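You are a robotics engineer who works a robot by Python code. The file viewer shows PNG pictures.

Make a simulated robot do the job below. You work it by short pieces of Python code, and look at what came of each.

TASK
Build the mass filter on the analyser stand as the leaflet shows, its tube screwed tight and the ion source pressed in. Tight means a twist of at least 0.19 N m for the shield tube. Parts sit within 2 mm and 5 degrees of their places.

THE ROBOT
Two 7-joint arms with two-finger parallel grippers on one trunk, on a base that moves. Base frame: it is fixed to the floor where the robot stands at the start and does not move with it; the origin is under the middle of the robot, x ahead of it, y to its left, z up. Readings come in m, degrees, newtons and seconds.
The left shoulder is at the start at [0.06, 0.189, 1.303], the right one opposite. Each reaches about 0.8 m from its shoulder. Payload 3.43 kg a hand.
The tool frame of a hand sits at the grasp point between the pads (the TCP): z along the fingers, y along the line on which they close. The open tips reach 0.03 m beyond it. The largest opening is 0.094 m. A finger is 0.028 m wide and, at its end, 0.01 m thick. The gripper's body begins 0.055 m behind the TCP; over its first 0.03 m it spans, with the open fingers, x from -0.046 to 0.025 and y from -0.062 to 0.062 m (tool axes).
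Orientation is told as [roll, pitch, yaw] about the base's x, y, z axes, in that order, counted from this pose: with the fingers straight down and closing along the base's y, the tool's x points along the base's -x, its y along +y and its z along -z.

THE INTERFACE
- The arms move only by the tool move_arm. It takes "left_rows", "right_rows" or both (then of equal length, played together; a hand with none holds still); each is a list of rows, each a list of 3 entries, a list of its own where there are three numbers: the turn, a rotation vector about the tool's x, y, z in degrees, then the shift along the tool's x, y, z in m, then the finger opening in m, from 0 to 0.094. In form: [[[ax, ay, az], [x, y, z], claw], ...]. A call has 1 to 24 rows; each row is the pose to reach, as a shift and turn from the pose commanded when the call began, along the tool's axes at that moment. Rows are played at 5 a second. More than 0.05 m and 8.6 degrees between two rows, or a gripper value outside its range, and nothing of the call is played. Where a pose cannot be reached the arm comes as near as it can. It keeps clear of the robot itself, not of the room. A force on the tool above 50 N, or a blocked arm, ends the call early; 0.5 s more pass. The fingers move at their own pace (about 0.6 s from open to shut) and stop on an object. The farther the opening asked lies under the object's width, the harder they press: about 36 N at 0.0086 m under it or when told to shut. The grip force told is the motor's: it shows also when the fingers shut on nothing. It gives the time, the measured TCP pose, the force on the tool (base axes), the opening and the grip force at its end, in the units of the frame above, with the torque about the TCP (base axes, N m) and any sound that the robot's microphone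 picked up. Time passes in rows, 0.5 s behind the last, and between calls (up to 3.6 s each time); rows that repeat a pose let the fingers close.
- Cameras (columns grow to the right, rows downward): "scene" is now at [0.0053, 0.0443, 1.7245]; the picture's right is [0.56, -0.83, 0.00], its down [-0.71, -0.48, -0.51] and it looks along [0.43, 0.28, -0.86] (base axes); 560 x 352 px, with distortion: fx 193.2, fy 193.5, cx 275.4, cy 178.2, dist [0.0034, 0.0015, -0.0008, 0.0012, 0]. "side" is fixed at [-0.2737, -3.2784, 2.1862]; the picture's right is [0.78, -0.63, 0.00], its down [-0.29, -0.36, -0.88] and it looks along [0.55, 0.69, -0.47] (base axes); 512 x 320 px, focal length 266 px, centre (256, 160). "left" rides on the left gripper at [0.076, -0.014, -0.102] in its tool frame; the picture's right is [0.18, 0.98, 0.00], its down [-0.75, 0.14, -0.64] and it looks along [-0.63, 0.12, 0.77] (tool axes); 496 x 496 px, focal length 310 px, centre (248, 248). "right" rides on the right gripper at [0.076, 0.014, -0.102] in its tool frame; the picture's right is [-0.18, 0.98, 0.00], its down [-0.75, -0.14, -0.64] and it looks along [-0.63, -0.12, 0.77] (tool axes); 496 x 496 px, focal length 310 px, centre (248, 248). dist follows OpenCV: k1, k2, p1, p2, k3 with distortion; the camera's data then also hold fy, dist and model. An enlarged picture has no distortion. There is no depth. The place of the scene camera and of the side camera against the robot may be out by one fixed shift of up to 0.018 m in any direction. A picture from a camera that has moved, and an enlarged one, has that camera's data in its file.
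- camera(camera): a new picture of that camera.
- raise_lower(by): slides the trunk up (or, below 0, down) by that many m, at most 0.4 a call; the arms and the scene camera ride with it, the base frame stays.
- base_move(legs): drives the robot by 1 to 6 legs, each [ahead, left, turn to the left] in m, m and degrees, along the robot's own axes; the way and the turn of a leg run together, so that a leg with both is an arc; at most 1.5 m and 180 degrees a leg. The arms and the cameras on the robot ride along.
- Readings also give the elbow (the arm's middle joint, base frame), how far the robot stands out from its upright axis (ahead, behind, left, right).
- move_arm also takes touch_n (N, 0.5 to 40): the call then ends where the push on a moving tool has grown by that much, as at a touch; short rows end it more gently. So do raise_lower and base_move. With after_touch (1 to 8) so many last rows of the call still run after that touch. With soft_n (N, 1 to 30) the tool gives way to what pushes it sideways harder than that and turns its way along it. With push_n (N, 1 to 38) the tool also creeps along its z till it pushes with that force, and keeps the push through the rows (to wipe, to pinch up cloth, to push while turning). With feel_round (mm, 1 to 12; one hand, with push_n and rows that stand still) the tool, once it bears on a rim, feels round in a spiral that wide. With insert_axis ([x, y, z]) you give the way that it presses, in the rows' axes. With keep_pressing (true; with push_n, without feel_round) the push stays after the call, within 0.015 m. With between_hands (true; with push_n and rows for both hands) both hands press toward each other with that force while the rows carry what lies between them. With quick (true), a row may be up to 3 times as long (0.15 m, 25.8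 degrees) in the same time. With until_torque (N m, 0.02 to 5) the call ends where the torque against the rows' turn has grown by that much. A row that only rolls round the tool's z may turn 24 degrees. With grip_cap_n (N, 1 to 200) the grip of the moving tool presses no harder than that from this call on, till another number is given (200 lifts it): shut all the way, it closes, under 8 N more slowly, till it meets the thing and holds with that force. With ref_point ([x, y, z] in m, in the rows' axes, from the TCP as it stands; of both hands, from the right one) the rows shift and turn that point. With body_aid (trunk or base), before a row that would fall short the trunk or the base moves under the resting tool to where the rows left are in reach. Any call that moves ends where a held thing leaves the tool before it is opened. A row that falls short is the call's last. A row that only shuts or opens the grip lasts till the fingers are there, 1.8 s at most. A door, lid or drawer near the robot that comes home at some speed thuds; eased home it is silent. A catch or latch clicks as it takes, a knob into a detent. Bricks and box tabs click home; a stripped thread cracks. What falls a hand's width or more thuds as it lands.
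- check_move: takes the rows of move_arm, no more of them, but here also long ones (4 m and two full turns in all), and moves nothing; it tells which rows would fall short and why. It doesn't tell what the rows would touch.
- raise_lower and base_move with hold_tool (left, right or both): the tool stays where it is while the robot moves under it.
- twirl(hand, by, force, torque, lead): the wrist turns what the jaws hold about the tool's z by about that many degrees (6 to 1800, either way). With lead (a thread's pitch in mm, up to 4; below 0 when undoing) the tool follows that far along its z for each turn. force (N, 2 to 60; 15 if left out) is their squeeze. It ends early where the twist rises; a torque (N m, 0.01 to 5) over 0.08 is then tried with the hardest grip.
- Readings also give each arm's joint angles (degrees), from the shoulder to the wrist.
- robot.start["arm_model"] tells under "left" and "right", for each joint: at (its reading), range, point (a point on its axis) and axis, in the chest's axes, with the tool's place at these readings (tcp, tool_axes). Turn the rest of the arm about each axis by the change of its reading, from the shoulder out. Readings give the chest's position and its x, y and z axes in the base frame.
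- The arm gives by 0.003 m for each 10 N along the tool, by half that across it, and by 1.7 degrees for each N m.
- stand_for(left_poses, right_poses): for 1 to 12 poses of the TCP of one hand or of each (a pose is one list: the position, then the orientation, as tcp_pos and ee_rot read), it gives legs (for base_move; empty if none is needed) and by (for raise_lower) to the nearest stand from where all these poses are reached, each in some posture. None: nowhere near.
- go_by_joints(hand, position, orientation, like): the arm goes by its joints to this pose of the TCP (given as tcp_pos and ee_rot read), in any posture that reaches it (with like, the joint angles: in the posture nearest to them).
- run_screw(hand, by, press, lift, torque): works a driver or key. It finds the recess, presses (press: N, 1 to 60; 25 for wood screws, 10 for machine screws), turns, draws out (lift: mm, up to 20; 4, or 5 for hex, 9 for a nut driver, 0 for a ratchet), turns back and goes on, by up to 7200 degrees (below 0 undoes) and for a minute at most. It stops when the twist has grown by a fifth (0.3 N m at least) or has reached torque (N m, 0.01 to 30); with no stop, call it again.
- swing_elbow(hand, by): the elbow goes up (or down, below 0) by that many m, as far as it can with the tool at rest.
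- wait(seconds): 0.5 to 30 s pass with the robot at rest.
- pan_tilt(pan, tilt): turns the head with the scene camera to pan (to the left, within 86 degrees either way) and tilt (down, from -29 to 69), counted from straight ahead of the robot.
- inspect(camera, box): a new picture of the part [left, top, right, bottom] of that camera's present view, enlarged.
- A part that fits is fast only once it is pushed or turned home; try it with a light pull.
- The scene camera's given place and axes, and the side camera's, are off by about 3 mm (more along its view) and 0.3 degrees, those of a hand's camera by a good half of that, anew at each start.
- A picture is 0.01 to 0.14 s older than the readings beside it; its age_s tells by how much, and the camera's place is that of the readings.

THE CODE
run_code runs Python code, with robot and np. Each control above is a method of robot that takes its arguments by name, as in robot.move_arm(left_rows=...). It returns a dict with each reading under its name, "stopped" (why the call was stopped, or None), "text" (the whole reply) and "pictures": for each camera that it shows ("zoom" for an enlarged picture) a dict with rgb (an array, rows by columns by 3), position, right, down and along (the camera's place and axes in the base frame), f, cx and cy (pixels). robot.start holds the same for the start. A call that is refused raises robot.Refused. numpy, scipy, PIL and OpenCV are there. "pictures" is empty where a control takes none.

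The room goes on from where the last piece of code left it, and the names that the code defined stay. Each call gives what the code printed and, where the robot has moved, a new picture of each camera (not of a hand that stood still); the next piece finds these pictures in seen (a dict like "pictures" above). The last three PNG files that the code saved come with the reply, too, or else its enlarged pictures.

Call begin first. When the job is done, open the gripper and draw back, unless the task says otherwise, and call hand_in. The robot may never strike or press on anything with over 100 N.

Request:
begin()

```text
The code runs in /workdir/runs/start0.
clock: 0.0
left_tcp_pos: [0.3307, 0.3301, 1.1316]
left_ee_rot: [0.0, 0.0, -0.1]
left_force: [0.0, -0.2, 0.0]
left_torque: [-0.02, 0.01, 0.01]
left_width: 0.0941
left_grip_force: 0.1
left_joint angles: [27.4, 14.1, 20.6, 120.2, 0.0, 25.1, -27.4]
left_elbow: [0.1982, 0.2611, 1.5697]
right_tcp_pos: [0.2867, -0.0015, 1.2198]
right_ee_rot: [0.0, -0.1, 0.0]
right_force: [-0.4, 0.9, -0.6]
right_torque: [0.02, -0.03, 0.04]
right_width: 0.0942
right_grip_force: 0.0
right_joint angles: [-39.4, 6.0, 7.6, 125.2, 0.0, 41.1, 39.4]
right_elbow: [0.1308, -0.1329, 1.6081]
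trunk travel left (down, up): [-0.875, 0.115]
robot x, y, heading: [0.0022, 0.0004, 0.0]
stands out: [0.384, 0.23, 0.391, 0.28]
chest position: [0.0009, 0.0007, 1.3032]
chest axes: [[1.0, 0.0, -0.0009], [0.0, 1.0, -0.0009], [0.0009, 0.0009, 1.0]]
head pan, tilt: [33.8, 59.1]
at 0 s; pictures: scene, right, left, side
```

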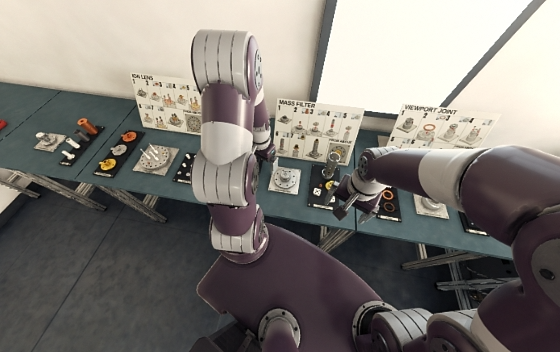

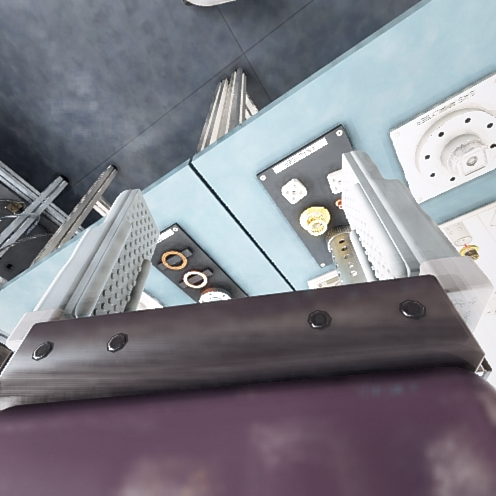

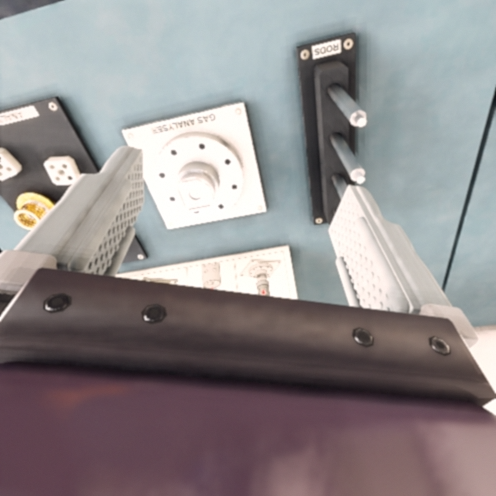

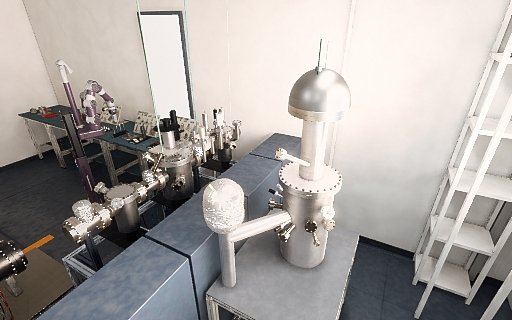

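```python
from PIL import Image
import cv2
print(robot.start.keys())
print(robot.start['arm_model'])
for k,v in robot.start['pictures'].items():
    print(k,{a:b for a,b in v.items() if a!='rgb'})
r=robot.inspect(camera='scene',box=[270,92,370,172])
r2=robot.inspect(camera='scene',box=[255,140,365,220])
print(r['text'])
```

```text
dict_keys(['stopped', 'text', 'clock', 'left_tcp_pos', 'left_ee_rot', 'left_force', 'left_torque', 'left_width', 'left_grip_force', 'left_joint angles', 'left_elbow', 'right_tcp_pos', 'right_ee_rot', 'right_force', 'right_torque', 'right_width', 'right_grip_force', 'right_joint angles', 'right_elbow', 'trunk travel left (down, up)', 'robot x, y, heading', 'stands out', 'chest position', 'chest axes', 'head pan, tilt', 'pictures', 'arm_model'])
{'left': {'at': [27.36, 14.12, 20.56, 120.23, -0.01, 25.09, -27.36], 'range': [[-129.0, 129.0], [-18.0, 155.0], [-26.0, 95.0], [2.0, 147.0], [-164.0, 164.0], [-115.0, 55.0], [-172.0, 172.0]], 'point': [[0.059, 0.1878, -0.0994], [0.0589, 0.1877, 0.0006], [0.0931, 0.2054, 0.1546], [0.1986, 0.2599, 0.2656], [0.2591, 0.2912, 0.202], [0.3286, 0.3272, 0.0355], [0.3286, 0.3273, -0.0345]], 'axis': [[-0.0009, -0.0009, 1.0], [-0.4596, 0.8881, 0.0004], [-0.4596, 0.8881, 0.0004], [-0.4596, 0.8881, 0.0004], [-0.3774, -0.1957, 0.9052], [-0.4595, 0.8882, 0.0004], [-0.0009, -0.0009, 1.0]], 'slides': [False, False, False, False, False, False, False], 'tcp': [0.3287, 0.3274, -0.1695], 'tool_axes': [[-1.0, 0.0, -0.0009], [0.0, 1.0, 0.0009], [0.0009, 0.0009, -1.0]]}, 'right': {'at': [-39.37, 6.04, 7.65, 125.23, 0.0, 41.08, 39.37], 'range': [[-129.0, 129.0], [-18.0, 155.0], [-26.0, 95.0], [2.0, 147.0], [-164.0, 164.0], [-115.0, 55.0], [-172.0, 172.0]], 'point': [[0.059, -0.1899, -0.0997], [0.0589, -0.19, 0.0003], [0.0717, -0.1795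, 0.1582], [0.1266, -0.1344, 0.3043], [0.1908, -0.0817, 0.262], [0.2844, -0.005, 0.1235], [0.2845, -0.0049, 0.0535]], 'axis': [[0.0009, 0.0009, -1.0], [-0.6343, 0.7731, 0.0001], [-0.6343, 0.7731, 0.0001], [-0.6343, 0.7731, 0.0001], [0.5086, 0.4175, -0.753], [-0.6343, 0.7731, 0.0001], [0.0009, 0.0009, -1.0]], 'slides': [False, False, False, False, False, False, False], 'tcp': [0.2846, -0.0048, -0.0815], 'tool_axes': [[-1.0, 0.0, -0.0009], [0.0, 1.0, 0.0009], [0.0009, 0.0009, -1.0]]}}
scene {'position': array([0.0053, 0.0443, 1.7245]), 'right': array([ 5.563e-01, -8.310e-01,  2.000e-04]), 'down': array([-0.7137, -0.478 , -0.512 ]), 'along': array([ 0.4256,  0.2847, -0.859 ]), 'f': 193.2, 'cx': 275.4, 'cy': 178.2, 'fy': 193.5, 'dist': array([ 0.0034,  0.0015, -0.0008,  0.0012,  0.    ]), 'model': 'radial', 'age_s': 0.027}
right {'position': array([0.2092, 0.0123, 1.3225]), 'right': array([ 0.1849,  0.9828, -0.0013]), 'down': array([ 0.7541, -0.1409,  0.6414]), 'along': array([ 0.6302, -0.1196, -0.7672]), 'f': 310.2, 'cx': 248.0, 'cy': 248.0, 'age_s': 0.044}
left {'position': array([0.2544, 0.3138, 1.2348]), 'right': array([-1.836e-01,  9.830e-01, -8.000e-04]), 'down': array([0.7546, 0.1414, 0.6407]), 'along': array([ 0.6299,  0.117 , -0.7678]), 'f': 310.2, 'cx': 248.0, 'cy': 248.0, 'age_s': 0.04}
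side {'position': array([-0.2737, -3.2784,  2.1862]), 'right': array([ 0.7797, -0.6262,  0.    ]), 'down': array([-0.292 , -0.3635, -0.8847]), 'along': array([ 0.554 ,  0.6897, -0.4662]), 'f': 266.1, 'cx': 256.0, 'cy': 160.0, 'age_s': 0.102}
4.38 times; it has an f, cx and cy of its own
at 0 s; pictures: 002_zoom.png, 003_zoom.png
```

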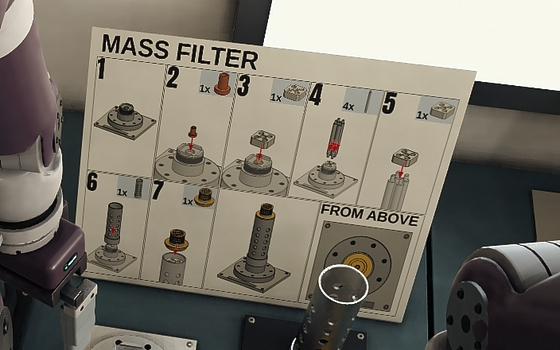

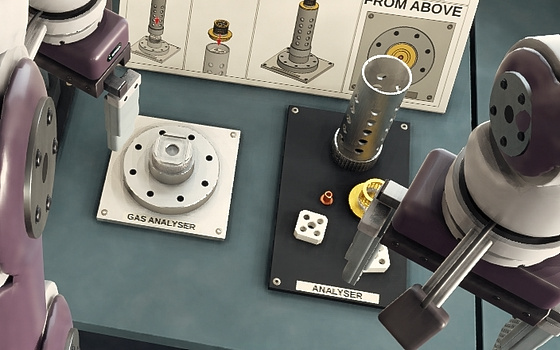

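```python
def save(p,name,scale=1):
    im=Image.fromarray(p['rgb'] if isinstance(p,dict) else p)
    if scale!=1: im=im.resize((int(im.width*scale),int(im.height*scale)),Image.LANCZOS)
    im.save(name)
def zoom(cam,box,name=None,scale=1):
    p=robot.inspect(camera=cam,box=box)['pictures']['zoom']
    if name: save(p,name,scale)
    return p
z=zoom('scene',[274,102,324,137],'a.png',2)
z=zoom('scene',[316,104,366,140],'b.png',2)
z=zoom('scene',[272,128,332,166],'c.png',2)
```

```text
at 0 s; pictures: a.png, b.png, c.png
```

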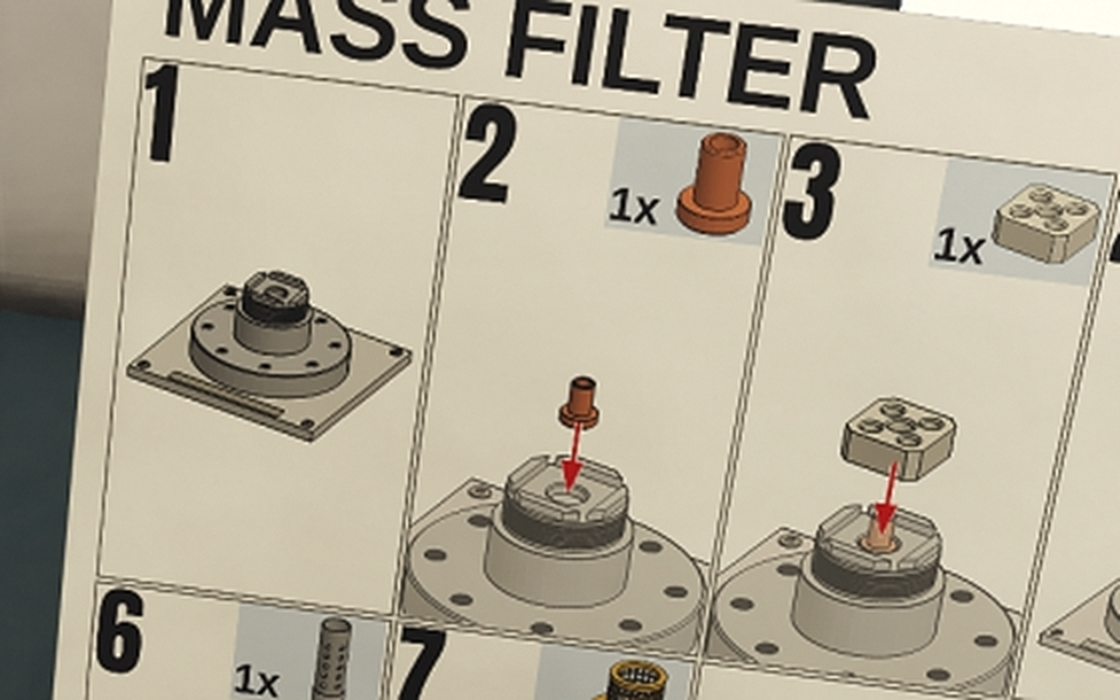

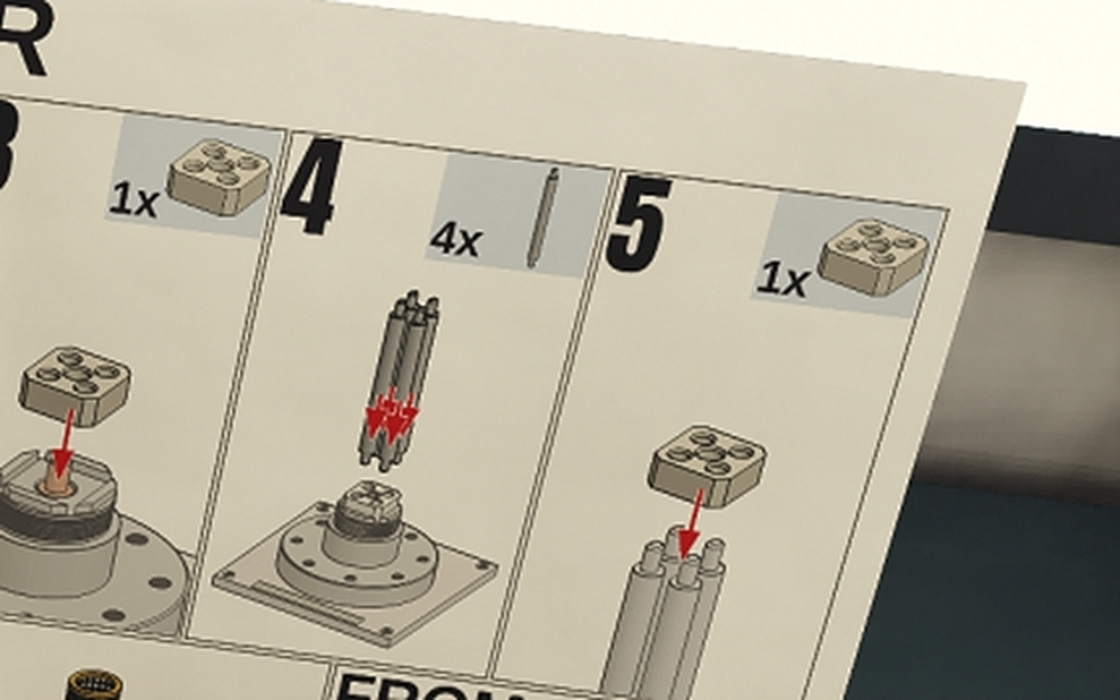

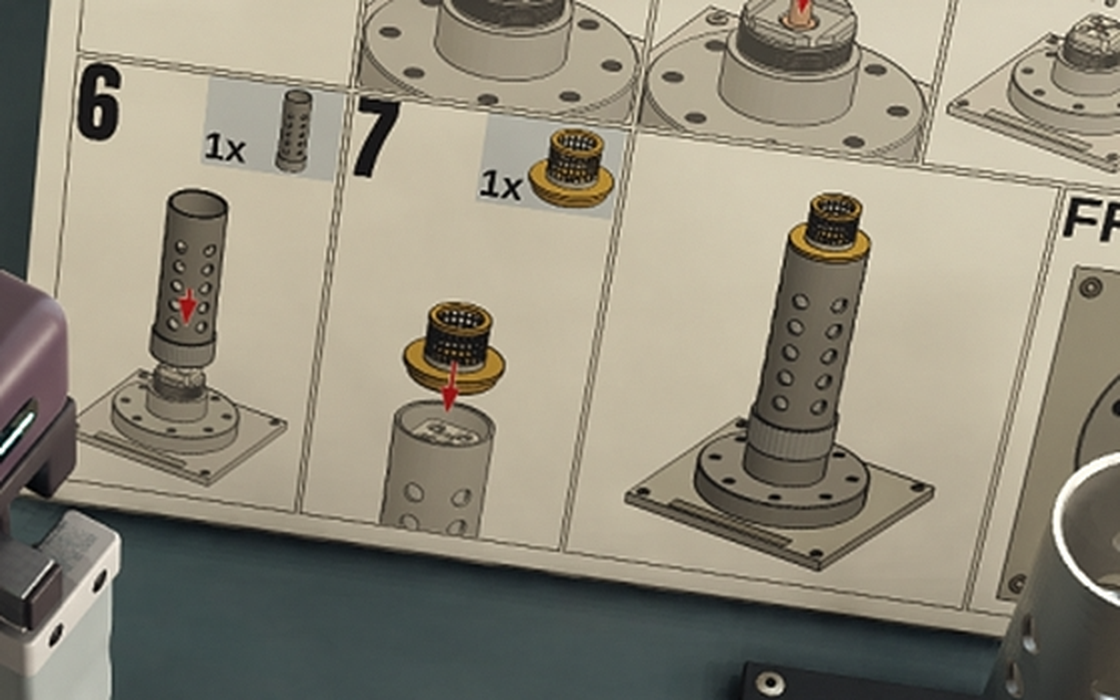

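```python
z=zoom('scene',[266,160,306,200],'a.png',2)
z=zoom('right',[250,110,390,290],'b.png',2)
z=zoom('left',[110,90,280,240],'c.png',2)
```

```text
at 0 s; pictures: a.png, b.png, c.png
```

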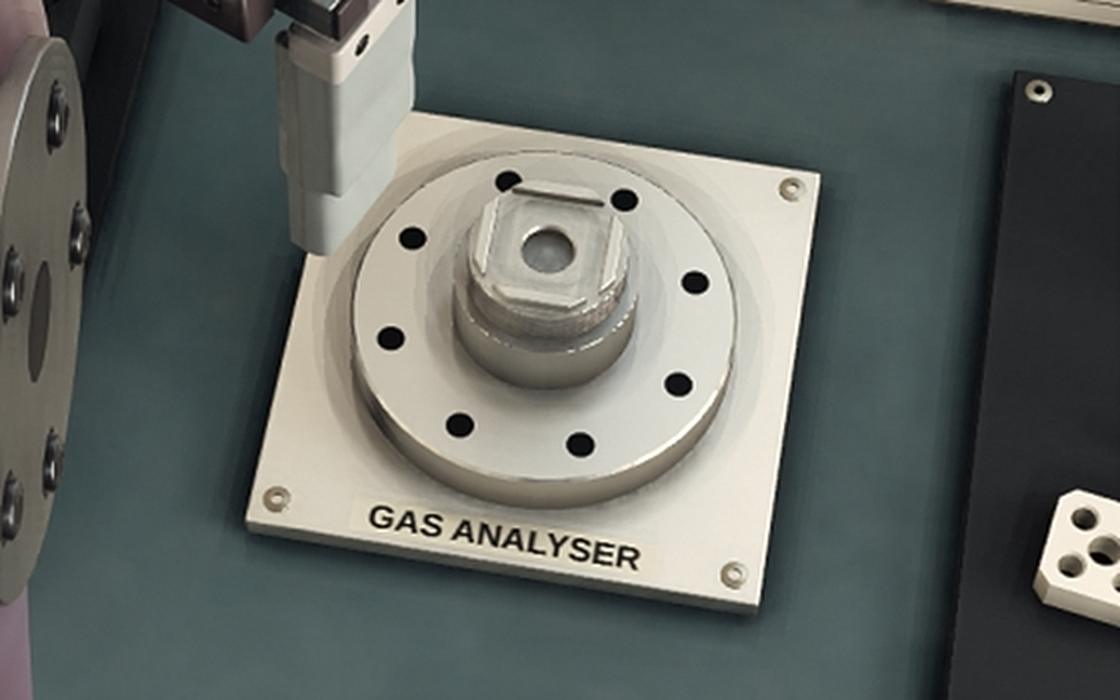

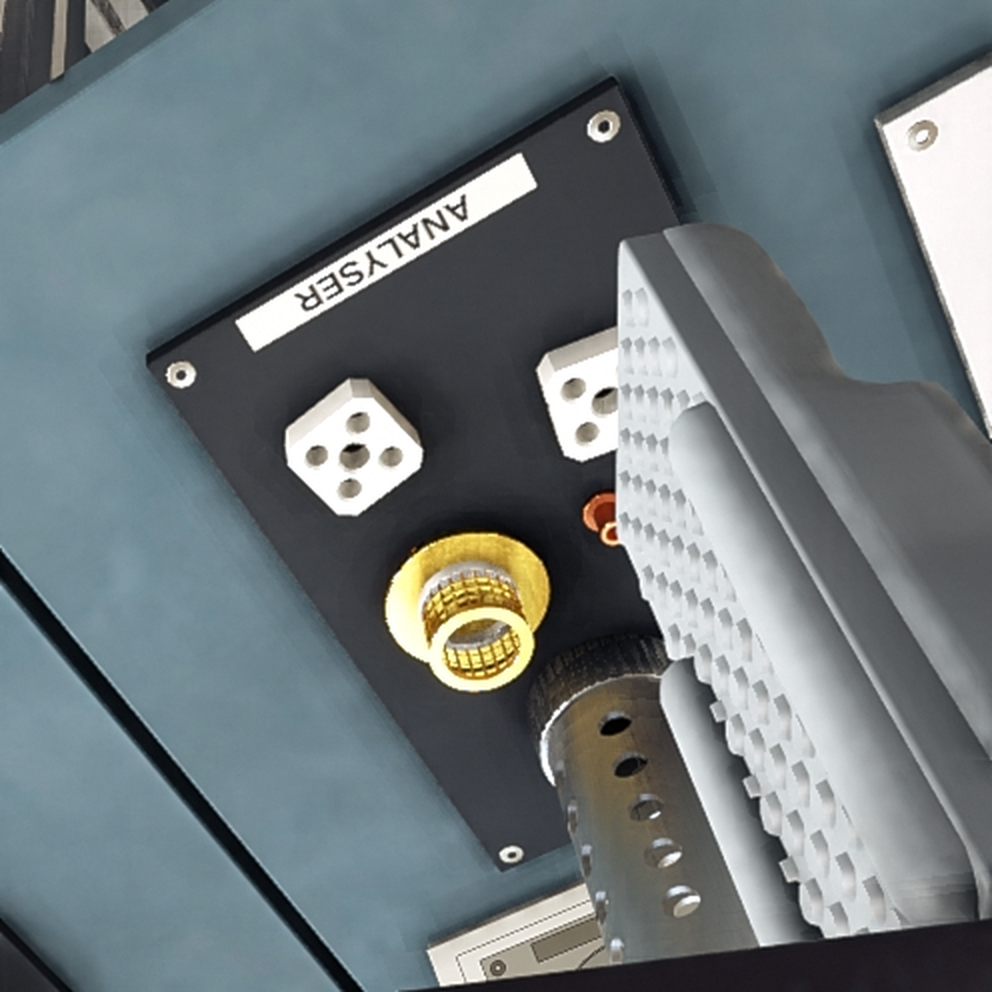

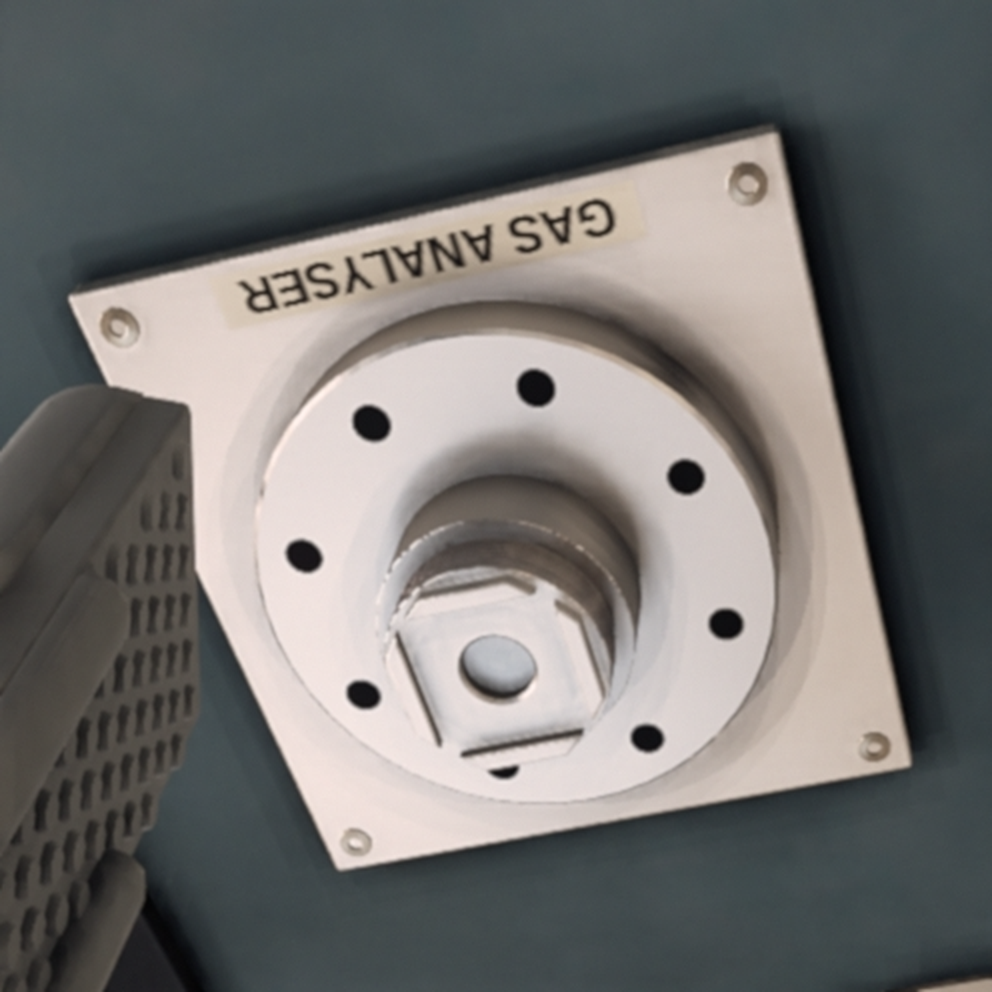

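```python
from scipy.spatial.transform import Rotation as Rot
np.set_printoptions(precision=4,suppress=True,linewidth=150)
PICS={}
def zoom(cam,box,name=None,scale=2):
    p=robot.inspect(camera=cam,box=[float(b) for b in box])['pictures']['zoom']
    p=dict(p); p['scale']=scale
    if name:
        save(p,name+'.png',scale); PICS[name]=p
    return p
def ray(p,u,v,scaled=True):
    s=p.get('scale',1) if scaled else 1
    u=(u+0.5)/s-0.5 if False else u/s; v=v/s
    x=(u-p['cx'])/p['f']; y=(v-p['cy'])/p.get('fy',p['f'])
    d=np.array(p['right'])*x+np.array(p['down'])*y+np.array(p['along'])
    return np.array(p['position']),d/np.linalg.norm(d)
def proj(p,X,scaled=True):
    s=p.get('scale',1) if scaled else 1
    d=np.asarray(X)-p['position']
    z=d@p['along']
    return np.stack([(d@p['right']/z*p['f']+p['cx'])*s,(d@p['down']/z*p.get('fy',p['f'])+p['cy'])*s],-1)
def onz(p,u,v,z):
    o,d=ray(p,u,v); return o+d*(z-o[2])/d[2]
def tri(*obs):
    A=np.zeros((3,3));b=np.zeros(3);rs=[]
    for p,u,v in obs:
        o,d=ray(p,u,v);M=np.eye(3)-np.outer(d,d);A+=M;b+=M@o;rs.append((o,M))
    X=np.linalg.solve(A,b)
    return X,np.array([np.linalg.norm(M@(X-o)) for o,M in rs])
sA=zoom('scene',[266,160,306,200],'sA')
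rA=zoom('right',[250,110,390,290],'rA')
lA=zoom('left',[110,90,280,240],'lA')
print({a:b for a,b in lA.items() if a!='rgb'})
print({a:b for a,b in sA.items() if a!='rgb'})
pairs={'scrFL':((276,498),(747,183)),'scrFR':((734,574),(119,327)),'scrBR':((792,188),(356,841)),
'h1':((460,425),(536,387)),'h2':((580,444),(371,422)),'h3':((678,384),(304,555)),'h4':((695,282),(362,693)),'h6':((412,238),(725,623)),'h7':((391,338),(686,476)),'ctr':((548,248),(498,667))}
for k,(a,b) in pairs.items(): print(k,*tri((sA,*a),(lA,*b)))
print(tri((rA,922,135),(lA,119,327),(sA,734,574)))
```

```text
{'position': array([0.2544, 0.3138, 1.2348]), 'right': array([-0.1836,  0.983 , -0.0008]), 'down': array([0.7546, 0.1414, 0.6407]), 'along': array([ 0.6299,  0.117 , -0.7678]), 'f': 905.1, 'cx': 402.6, 'cy': 490.2, 'age_s': 0.04, 'scale': 2}
{'position': array([0.0053, 0.0443, 1.7245]), 'right': array([ 0.5563, -0.831 ,  0.0002]), 'down': array([-0.7137, -0.478 , -0.512 ]), 'along': array([ 0.4256,  0.2847, -0.859 ]), 'f': 1690.6, 'cx': 187.3, 'cy': 159.1, 'age_s': 0.027, 'scale': 2}
scrFL [0.3645 0.3211 0.8616] [0.0024 0.0024]
scrFR [0.4169 0.1985 0.861 ] [0.0025 0.0025]
scrBR [0.5417 0.2506 0.8579] [0.0021 0.0021]
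h1 [0.4076 0.2856 0.8753] [0.0023 0.0023]
h2 [0.4206 0.2532 0.8767] [0.0023 0.0023]
h3 [0.4535 0.2401 0.8761] [0.0022 0.0022]
h4 [0.486  0.2536 0.8759] [0.0021 0.0021]
h6 [0.4544 0.3324 0.8729] [0.0018 0.0018]
h7 [0.4215 0.3185 0.8737] [0.0022 0.0022]
ctr [0.4543 0.2863 0.9079] [0.0022 0.0022]
(array([0.4155, 0.1986, 0.8615]), array([0.0022, 0.0014, 0.0036]))
at 0 s; pictures: sA.png, rA.png, lA.png
```

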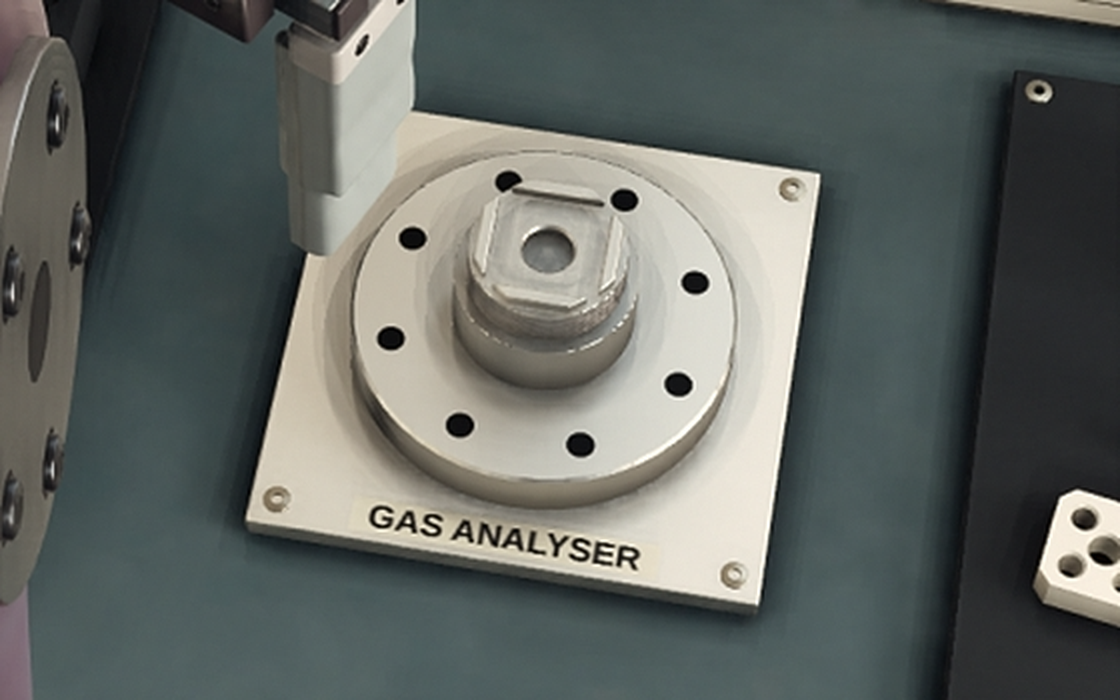

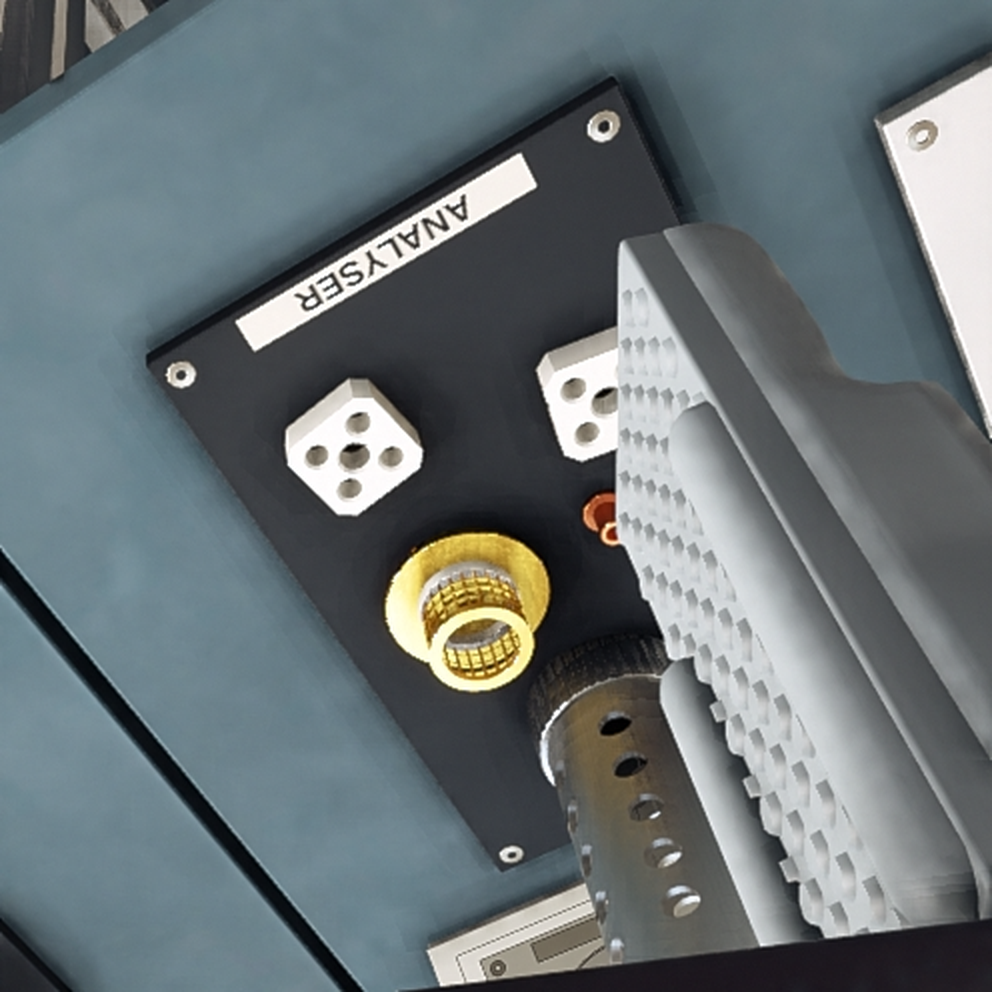

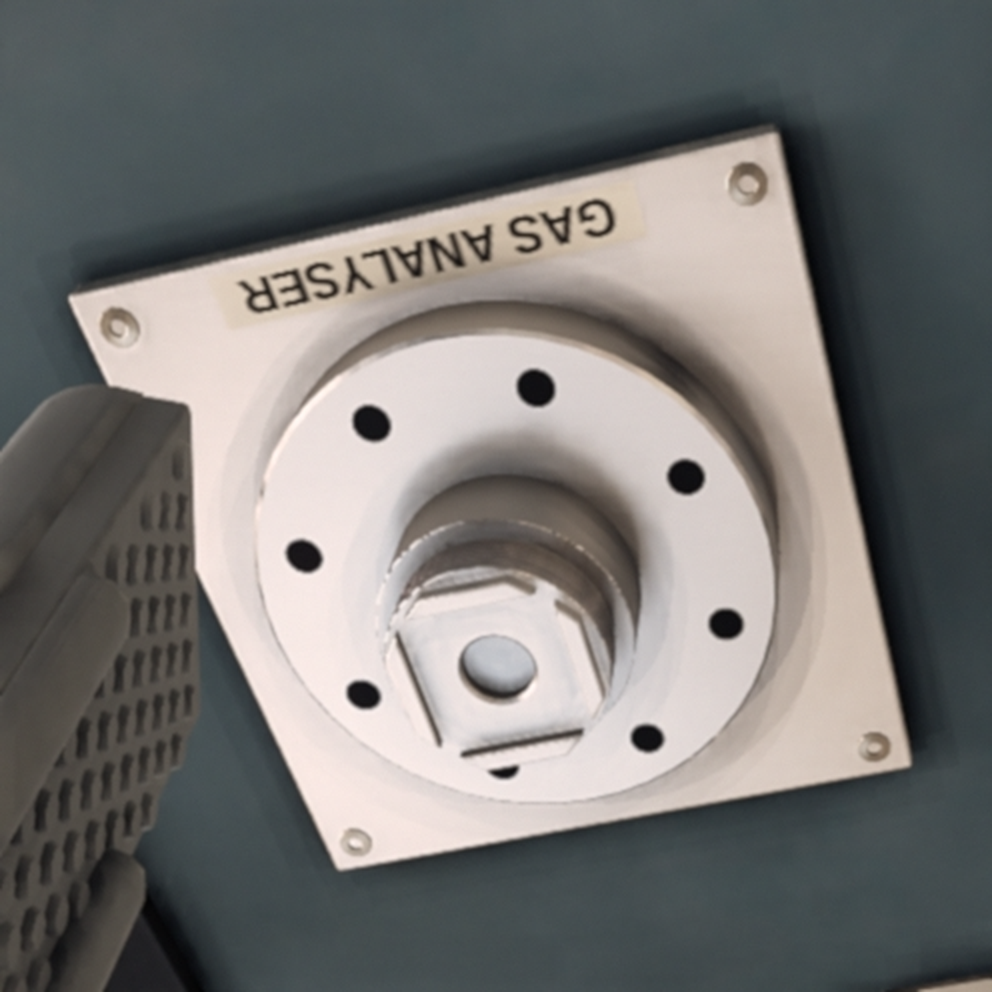

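```python
sB=zoom('scene',[230,85,400,225],'sB')
lB=zoom('left',[250,20,470,240],'lB')
rB=zoom('right',[240,60,496,316],'rB')
```

```text
at 0 s; pictures: sB.png, lB.png, rB.png
```

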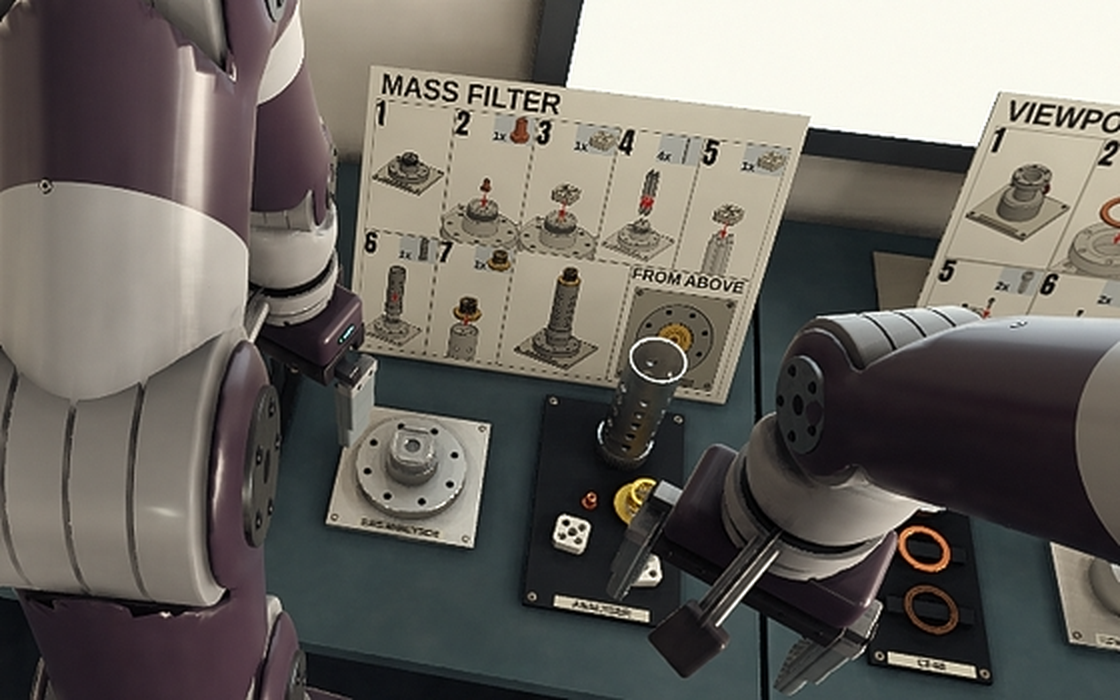

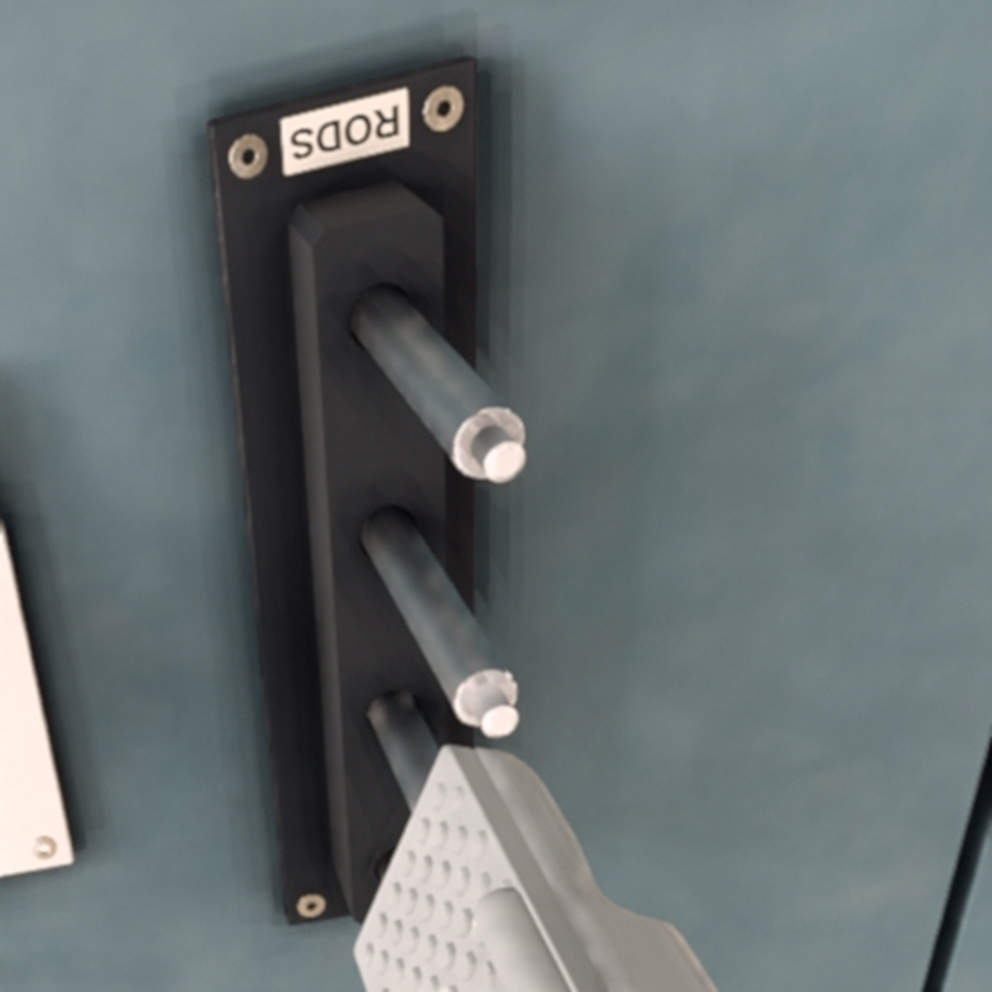

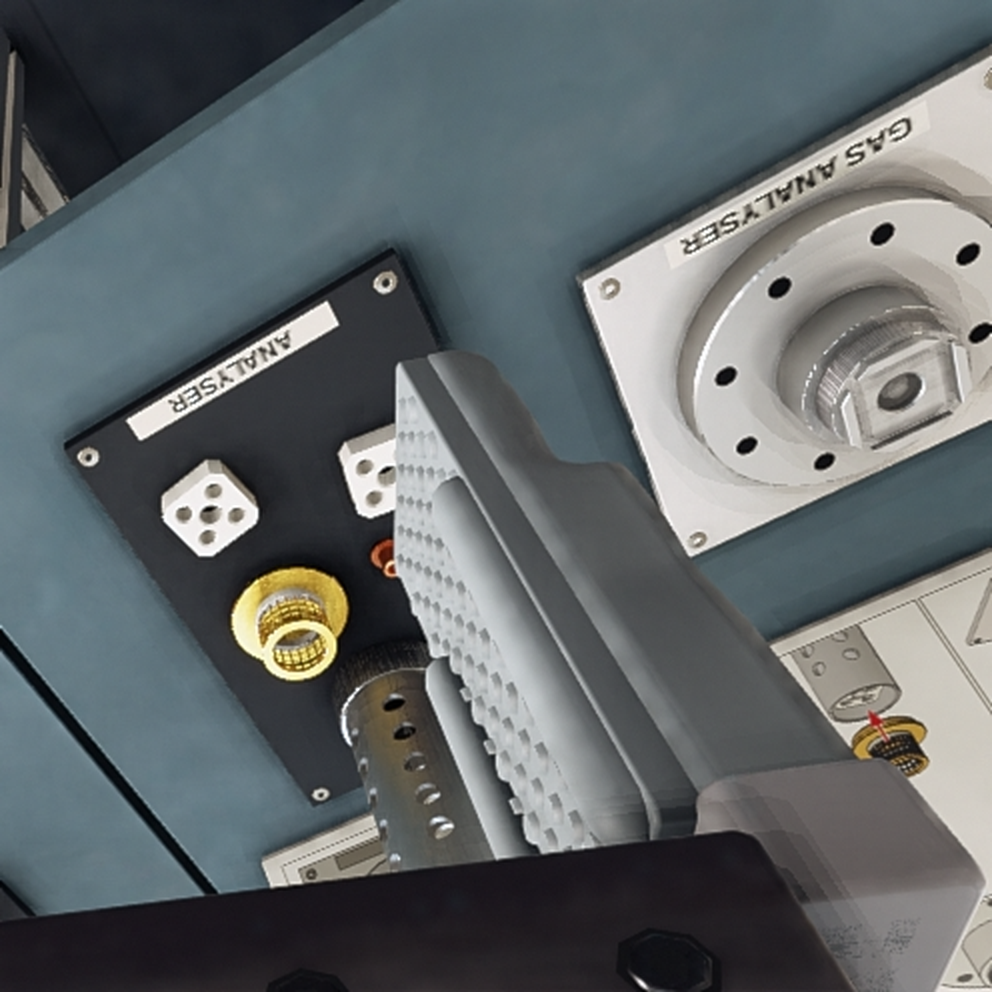

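```python
print('ctr',tri((rB,899,390),(lA,498,667)))
print('h1',tri((rB,967,253),(lA,536,387)))
print('h2',tri((rB,882,233),(lA,371,422)))
print('scr',tri((rB,610,289),(lA,119,327)))
print('tray FL',tri((rB,385,282),(sB,532,597)))
print('tray BR',tri((rB,320,794),(sB,678,419)))
print('spacer1',onz(sB,570,531,0.872))
print('spacer2',onz(rB,210,514,0.872))
print('cup',onz(sB,589,502,0.862))
print('ion',onz(rB,290,612,0.868))
print('tube base',onz(sB,622,445,0.86))
for z in (0.98,1.0,1.02): print('tube top',onz(sB,658,360,z))
print('leaflet bottom',onz(sB,726,404,0.855),onz(sB,355,345,0.855))
for z in (1.0,1.05,1.1,1.15): print('leaflet top',onz(sB,810,117,z),onz(sB,371,66,z))
for uv in [(383,315),(389,534),(393,714)]: print('rod base',onz(lB,*uv,0.875))
for z in (0.95,0.97,0.99): print('rod top',onz(lB,504,461,z),onz(lB,500,720,z))
R0=np.diag([-1.,1,-1])
def Rof(rpy): return Rot.from_euler('xyz',rpy,degrees=True).as_matrix()@R0
def rpyof(R): return Rot.from_matrix(R@R0.T).as_euler('xyz',degrees=True)
S=robot.start
print(type(S['left_tcp_pos']),S['left_tcp_pos'],S['left_ee_rot'],S['left_width'])
for h in ('left','right'):
    p=S['pictures'][h];R=Rof(S[h+'_ee_rot'])
    print(R.T@(p['position']-S[h+'_tcp_pos']),R.T@p['right'],R.T@p['down'],R.T@p['along'])
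```

```text
ctr (array([0.4497, 0.2863, 0.91  ]), array([0.0007, 0.0007]))
h1 (array([0.3924, 0.2889, 0.918 ]), array([0.0048, 0.0048]))
h2 (array([0.3914, 0.2611, 0.9202]), array([0.0062, 0.0062]))
scr (array([0.4139, 0.199 , 0.8608]), array([0.0004, 0.0004]))
tray FL (array([0.3895, 0.1109, 0.8811]), array([0.0026, 0.0026]))
tray BR (array([0.6933, 0.085 , 0.8279]), array([0.0011, 0.0011]))
spacer1 [0.4788 0.1153 0.872 ]
spacer2 [0.4765 0.0388 0.872 ]
cup [0.5245 0.1154 0.862 ]
ion [0.5363 0.0703 0.868 ]
tube base [0.6063 0.1179 0.86  ]
tube top [0.629  0.1215 0.98  ]
tube top [0.6123 0.1194 1.    ]
tube top [0.5955 0.1173 1.02  ]
leaflet bottom [0.7202 0.0477 0.855 ] [0.5628 0.4276 0.855 ]
leaflet top [1.0138 0.1225 1.    ] [0.8157 0.575  1.    ]
leaflet top [0.9442 0.1171 1.05  ] [0.7598 0.5384 1.05  ]
leaflet top [0.8746 0.1117 1.1   ] [0.7039 0.5018 1.1   ]
leaflet top [0.805  0.1063 1.15  ] [0.6479 0.4651 1.15  ]
rod base [0.3181 0.4191 0.875 ]
rod base [0.367  0.4393 0.875 ]
rod base [0.4153 0.4589 0.875 ]
rod top [0.3255 0.4302 0.95  ] [0.3787 0.4527 0.95  ]
rod top [0.3205 0.4221 0.97  ] [0.37  0.443 0.97 ]
rod top [0.3155 0.4139 0.99  ] [0.3613 0.4332 0.99  ]
<class 'list'> [0.3307, 0.3301, 1.1316] [0.0, 0.0, -0.1] 0.0941
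[ 0.0763 -0.0164 -0.1032] [0.1853 0.9827 0.0008] [-0.7544  0.1427 -0.6407] [-0.6297  0.1181  0.7678]
[ 0.0773  0.0138 -0.1028] [-0.1849  0.9828  0.0016] [-0.7552 -0.1409 -0.6401] [-0.6289 -0.1196  0.7683]
at 0 s; pictures: none, as the robot has not moved
```

```python
ST={'r':robot.start}
def upd(r):
    if 'left_tcp_pos' in r: ST['r']=r
    return r
def pose(h):
    r=ST['r']; return np.array(r[h+'_tcp_pos']),Rof(r[h+'_ee_rot'])
CMD={}
WID={'left':0.094,'right':0.094}
def brief(r,h):
    return f"t={r['clock']} {h} p={r[h+'_tcp_pos']} rot={r[h+'_ee_rot']} F={r[h+'_force']} T={r[h+'_torque']} w={r[h+'_width']} g={r[h+'_grip_force']} stop={r['stopped']}"
def mkrows(p0,Ra,p1,Rb,w,step=0.025,astep=6,minrows=1):
    dp=Ra.T@(np.asarray(p1)-p0); rv=Rot.from_matrix(Ra.T@Rb).as_rotvec(degrees=True)
    n=max(minrows,int(np.ceil(np.linalg.norm(dp)/step)),int(np.ceil(np.linalg.norm(rv)/astep)))
    return [[(rv*(i+1)/n).tolist(),(dp*(i+1)/n).tolist(),float(w)] for i in range(n)]
def base_pose(h):
    if h in CMD: return CMD[h]
    return pose(h)
def goto(h,p=None,R=None,w=None,step=0.025,astep=6,hold=0,verbose=True,minrows=1,**kw):
    p0,Ra=base_pose(h)
    p=p0 if p is None else np.array(p,float)
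    if R is None: R=Ra
    R=np.array(R,float)
    if R.shape==(3,): R=Rof(R)
    if w is not None: WID[h]=w
    w=WID[h]
    rows=mkrows(p0,Ra,p,R,w,step,astep,minrows)
    nseg=int(np.ceil((len(rows))/(24-hold)))
    rv=Rot.from_matrix(Ra.T@R).as_rotvec()
    for k in range(nseg):
        pa,Rk=base_pose(h)
        f=(k+1)/nseg
        pk=p0+(p-p0)*f; Rk1=Ra@Rot.from_rotvec(rv*f).as_matrix()
        rows=mkrows(pa,Rk,pk,Rk1,w,step*1.001,astep*1.001,minrows)
        if k==nseg-1: rows=rows+[rows[-1]]*min(hold,24-len(rows))
        r=upd(robot.move_arm(**{h+'_rows':rows},**kw))
        if r['stopped'] or 'push_n' in kw or 'soft_n' in kw:
            CMD.pop(h,None)
            if r['stopped']: break
        else: CMD[h]=(pk,Rk1)
    if verbose: print(brief(r,h))
    return r
def chk(h,p,R):
    p0,Ra=base_pose(h)
    R=np.array(R,float)
    if R.shape==(3,): R=Rof(R)
    rows=mkrows(p0,Ra,p,R,WID[h],0.05,15)
    return robot.check_move(**{h+'_rows':rows})['text']
def camoff(h,p):
    t,R=pose(h); return R.T@(p['position']-t),R.T@p['right'],R.T@p['along']
r=goto('left',[0.44,0.285,1.06],[0,0,22.5])
print(r['text'])
print(camoff('left',r['pictures']['left']) if r['pictures'] else None)
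```

```text
t=2.6 left p=[0.4398, 0.285, 1.061] rot=[-0.1, 0.0, 22.4] F=[-0.1, -0.1, 0.5] T=[0.02, -0.01, 0.01] w=0.0941 g=0.0 stop=None
clock: 2.6
left_tcp_pos: [0.4398, 0.285, 1.061]
left_ee_rot: [-0.1, 0.0, 22.4]
left_force: [-0.1, -0.1, 0.5]
left_torque: [0.02, -0.01, 0.01]
left_width: 0.0941
left_grip_force: 0.0
left_joint angles: [14.1, 35.0, 20.0, 99.6, 0.2, 25.4, 8.2]
left_elbow: [0.2946, 0.2478, 1.4951]
right_tcp_pos: [0.2869, -0.0015, 1.2198]
right_ee_rot: [-0.1, 0.0, 0.0]
right_force: [0.7, 0.5, -0.6]
right_torque: [-0.01, 0.0, -0.02]
right_width: 0.0942
right_grip_force: 0.0
right_joint angles: [-39.4, 6.1, 7.6, 125.2, 0.0, 41.2, 39.5]
right_elbow: [0.1308, -0.1329, 1.6081]
left joints allow a turn about the tool's z of: [180.0, -160.0]
trunk travel left (down, up): [-0.875, 0.115]
robot x, y, heading: [0.0022, 0.0004, 0.0]
stands out: [0.488, 0.23, 0.348, 0.28]
chest position: [0.0013, 0.0006, 1.3032]
chest axes: [[1.0, 0.0, -0.0012], [0.0, 1.0, -0.0007], [0.0012, 0.0007, 1.0]]
head pan, tilt: [33.8, 59.1]
None
at 3 s; pictures: scene, left, side
```

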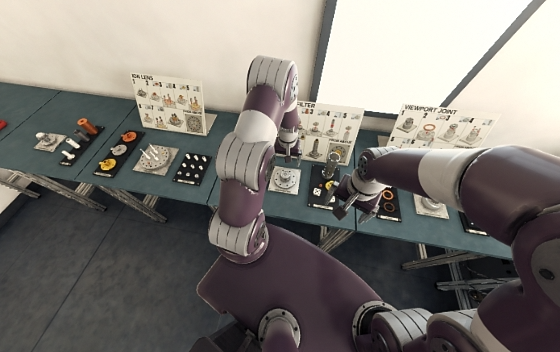

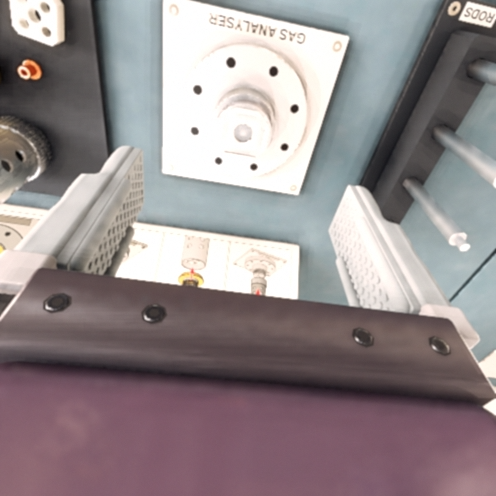

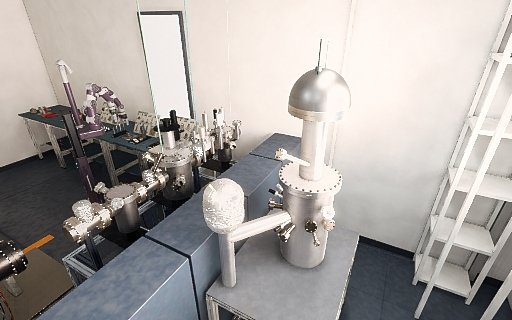

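```python
def raw(cam):
    r=robot.camera(camera=cam); p=dict(r['pictures'][cam]); p['scale']=1; return p
def zoom_at(cam,X,half,name=None,scale=2,full=None):
    # half: metres around world point X
    p=full if full is not None else raw(cam)
    X=np.asarray(X,float)
    uv=proj(p,X); z=(X-p['position'])@p['along']; hp=half/z*p['f']
    H,W=p['rgb'].shape[:2]
    hp=min(hp,H/2)
    u=np.clip(uv[0],hp,W-hp); v=np.clip(uv[1],hp,H-hp)
    q=zoom(cam,[u-hp,v-hp,u+hp,v+hp],name,scale)
    q['tcp']={h:pose(h) for h in ('left','right')}
    return q
C0=np.array([0.4497,0.2863,0.875])
q=zoom_at('left',C0,0.075,'cal0')
print(camoff('left',q))
print(robot.camera(camera='left').keys())
CAL={'left':[q],'right':[]}
for i,(p,rpy) in enumerate([([0.45,0.286,1.03],[0,0,-20]),([0.45,0.286,1.03],[0,0,-70]),([0.45,0.286,1.05],[0,0,70])]):
    print(chk('left',p,rpy))
```

```text
(array([ 0.0782, -0.0156, -0.1027]), array([0.1848, 0.9827, 0.0002]), array([-0.6326,  0.1187,  0.7654]))
dict_keys(['stopped', 'text', 'taken', 'pictures'])
every row is in reach
every row is in reach
every row is in reach
at 3 s; pictures: scene, side, cal0.png
```

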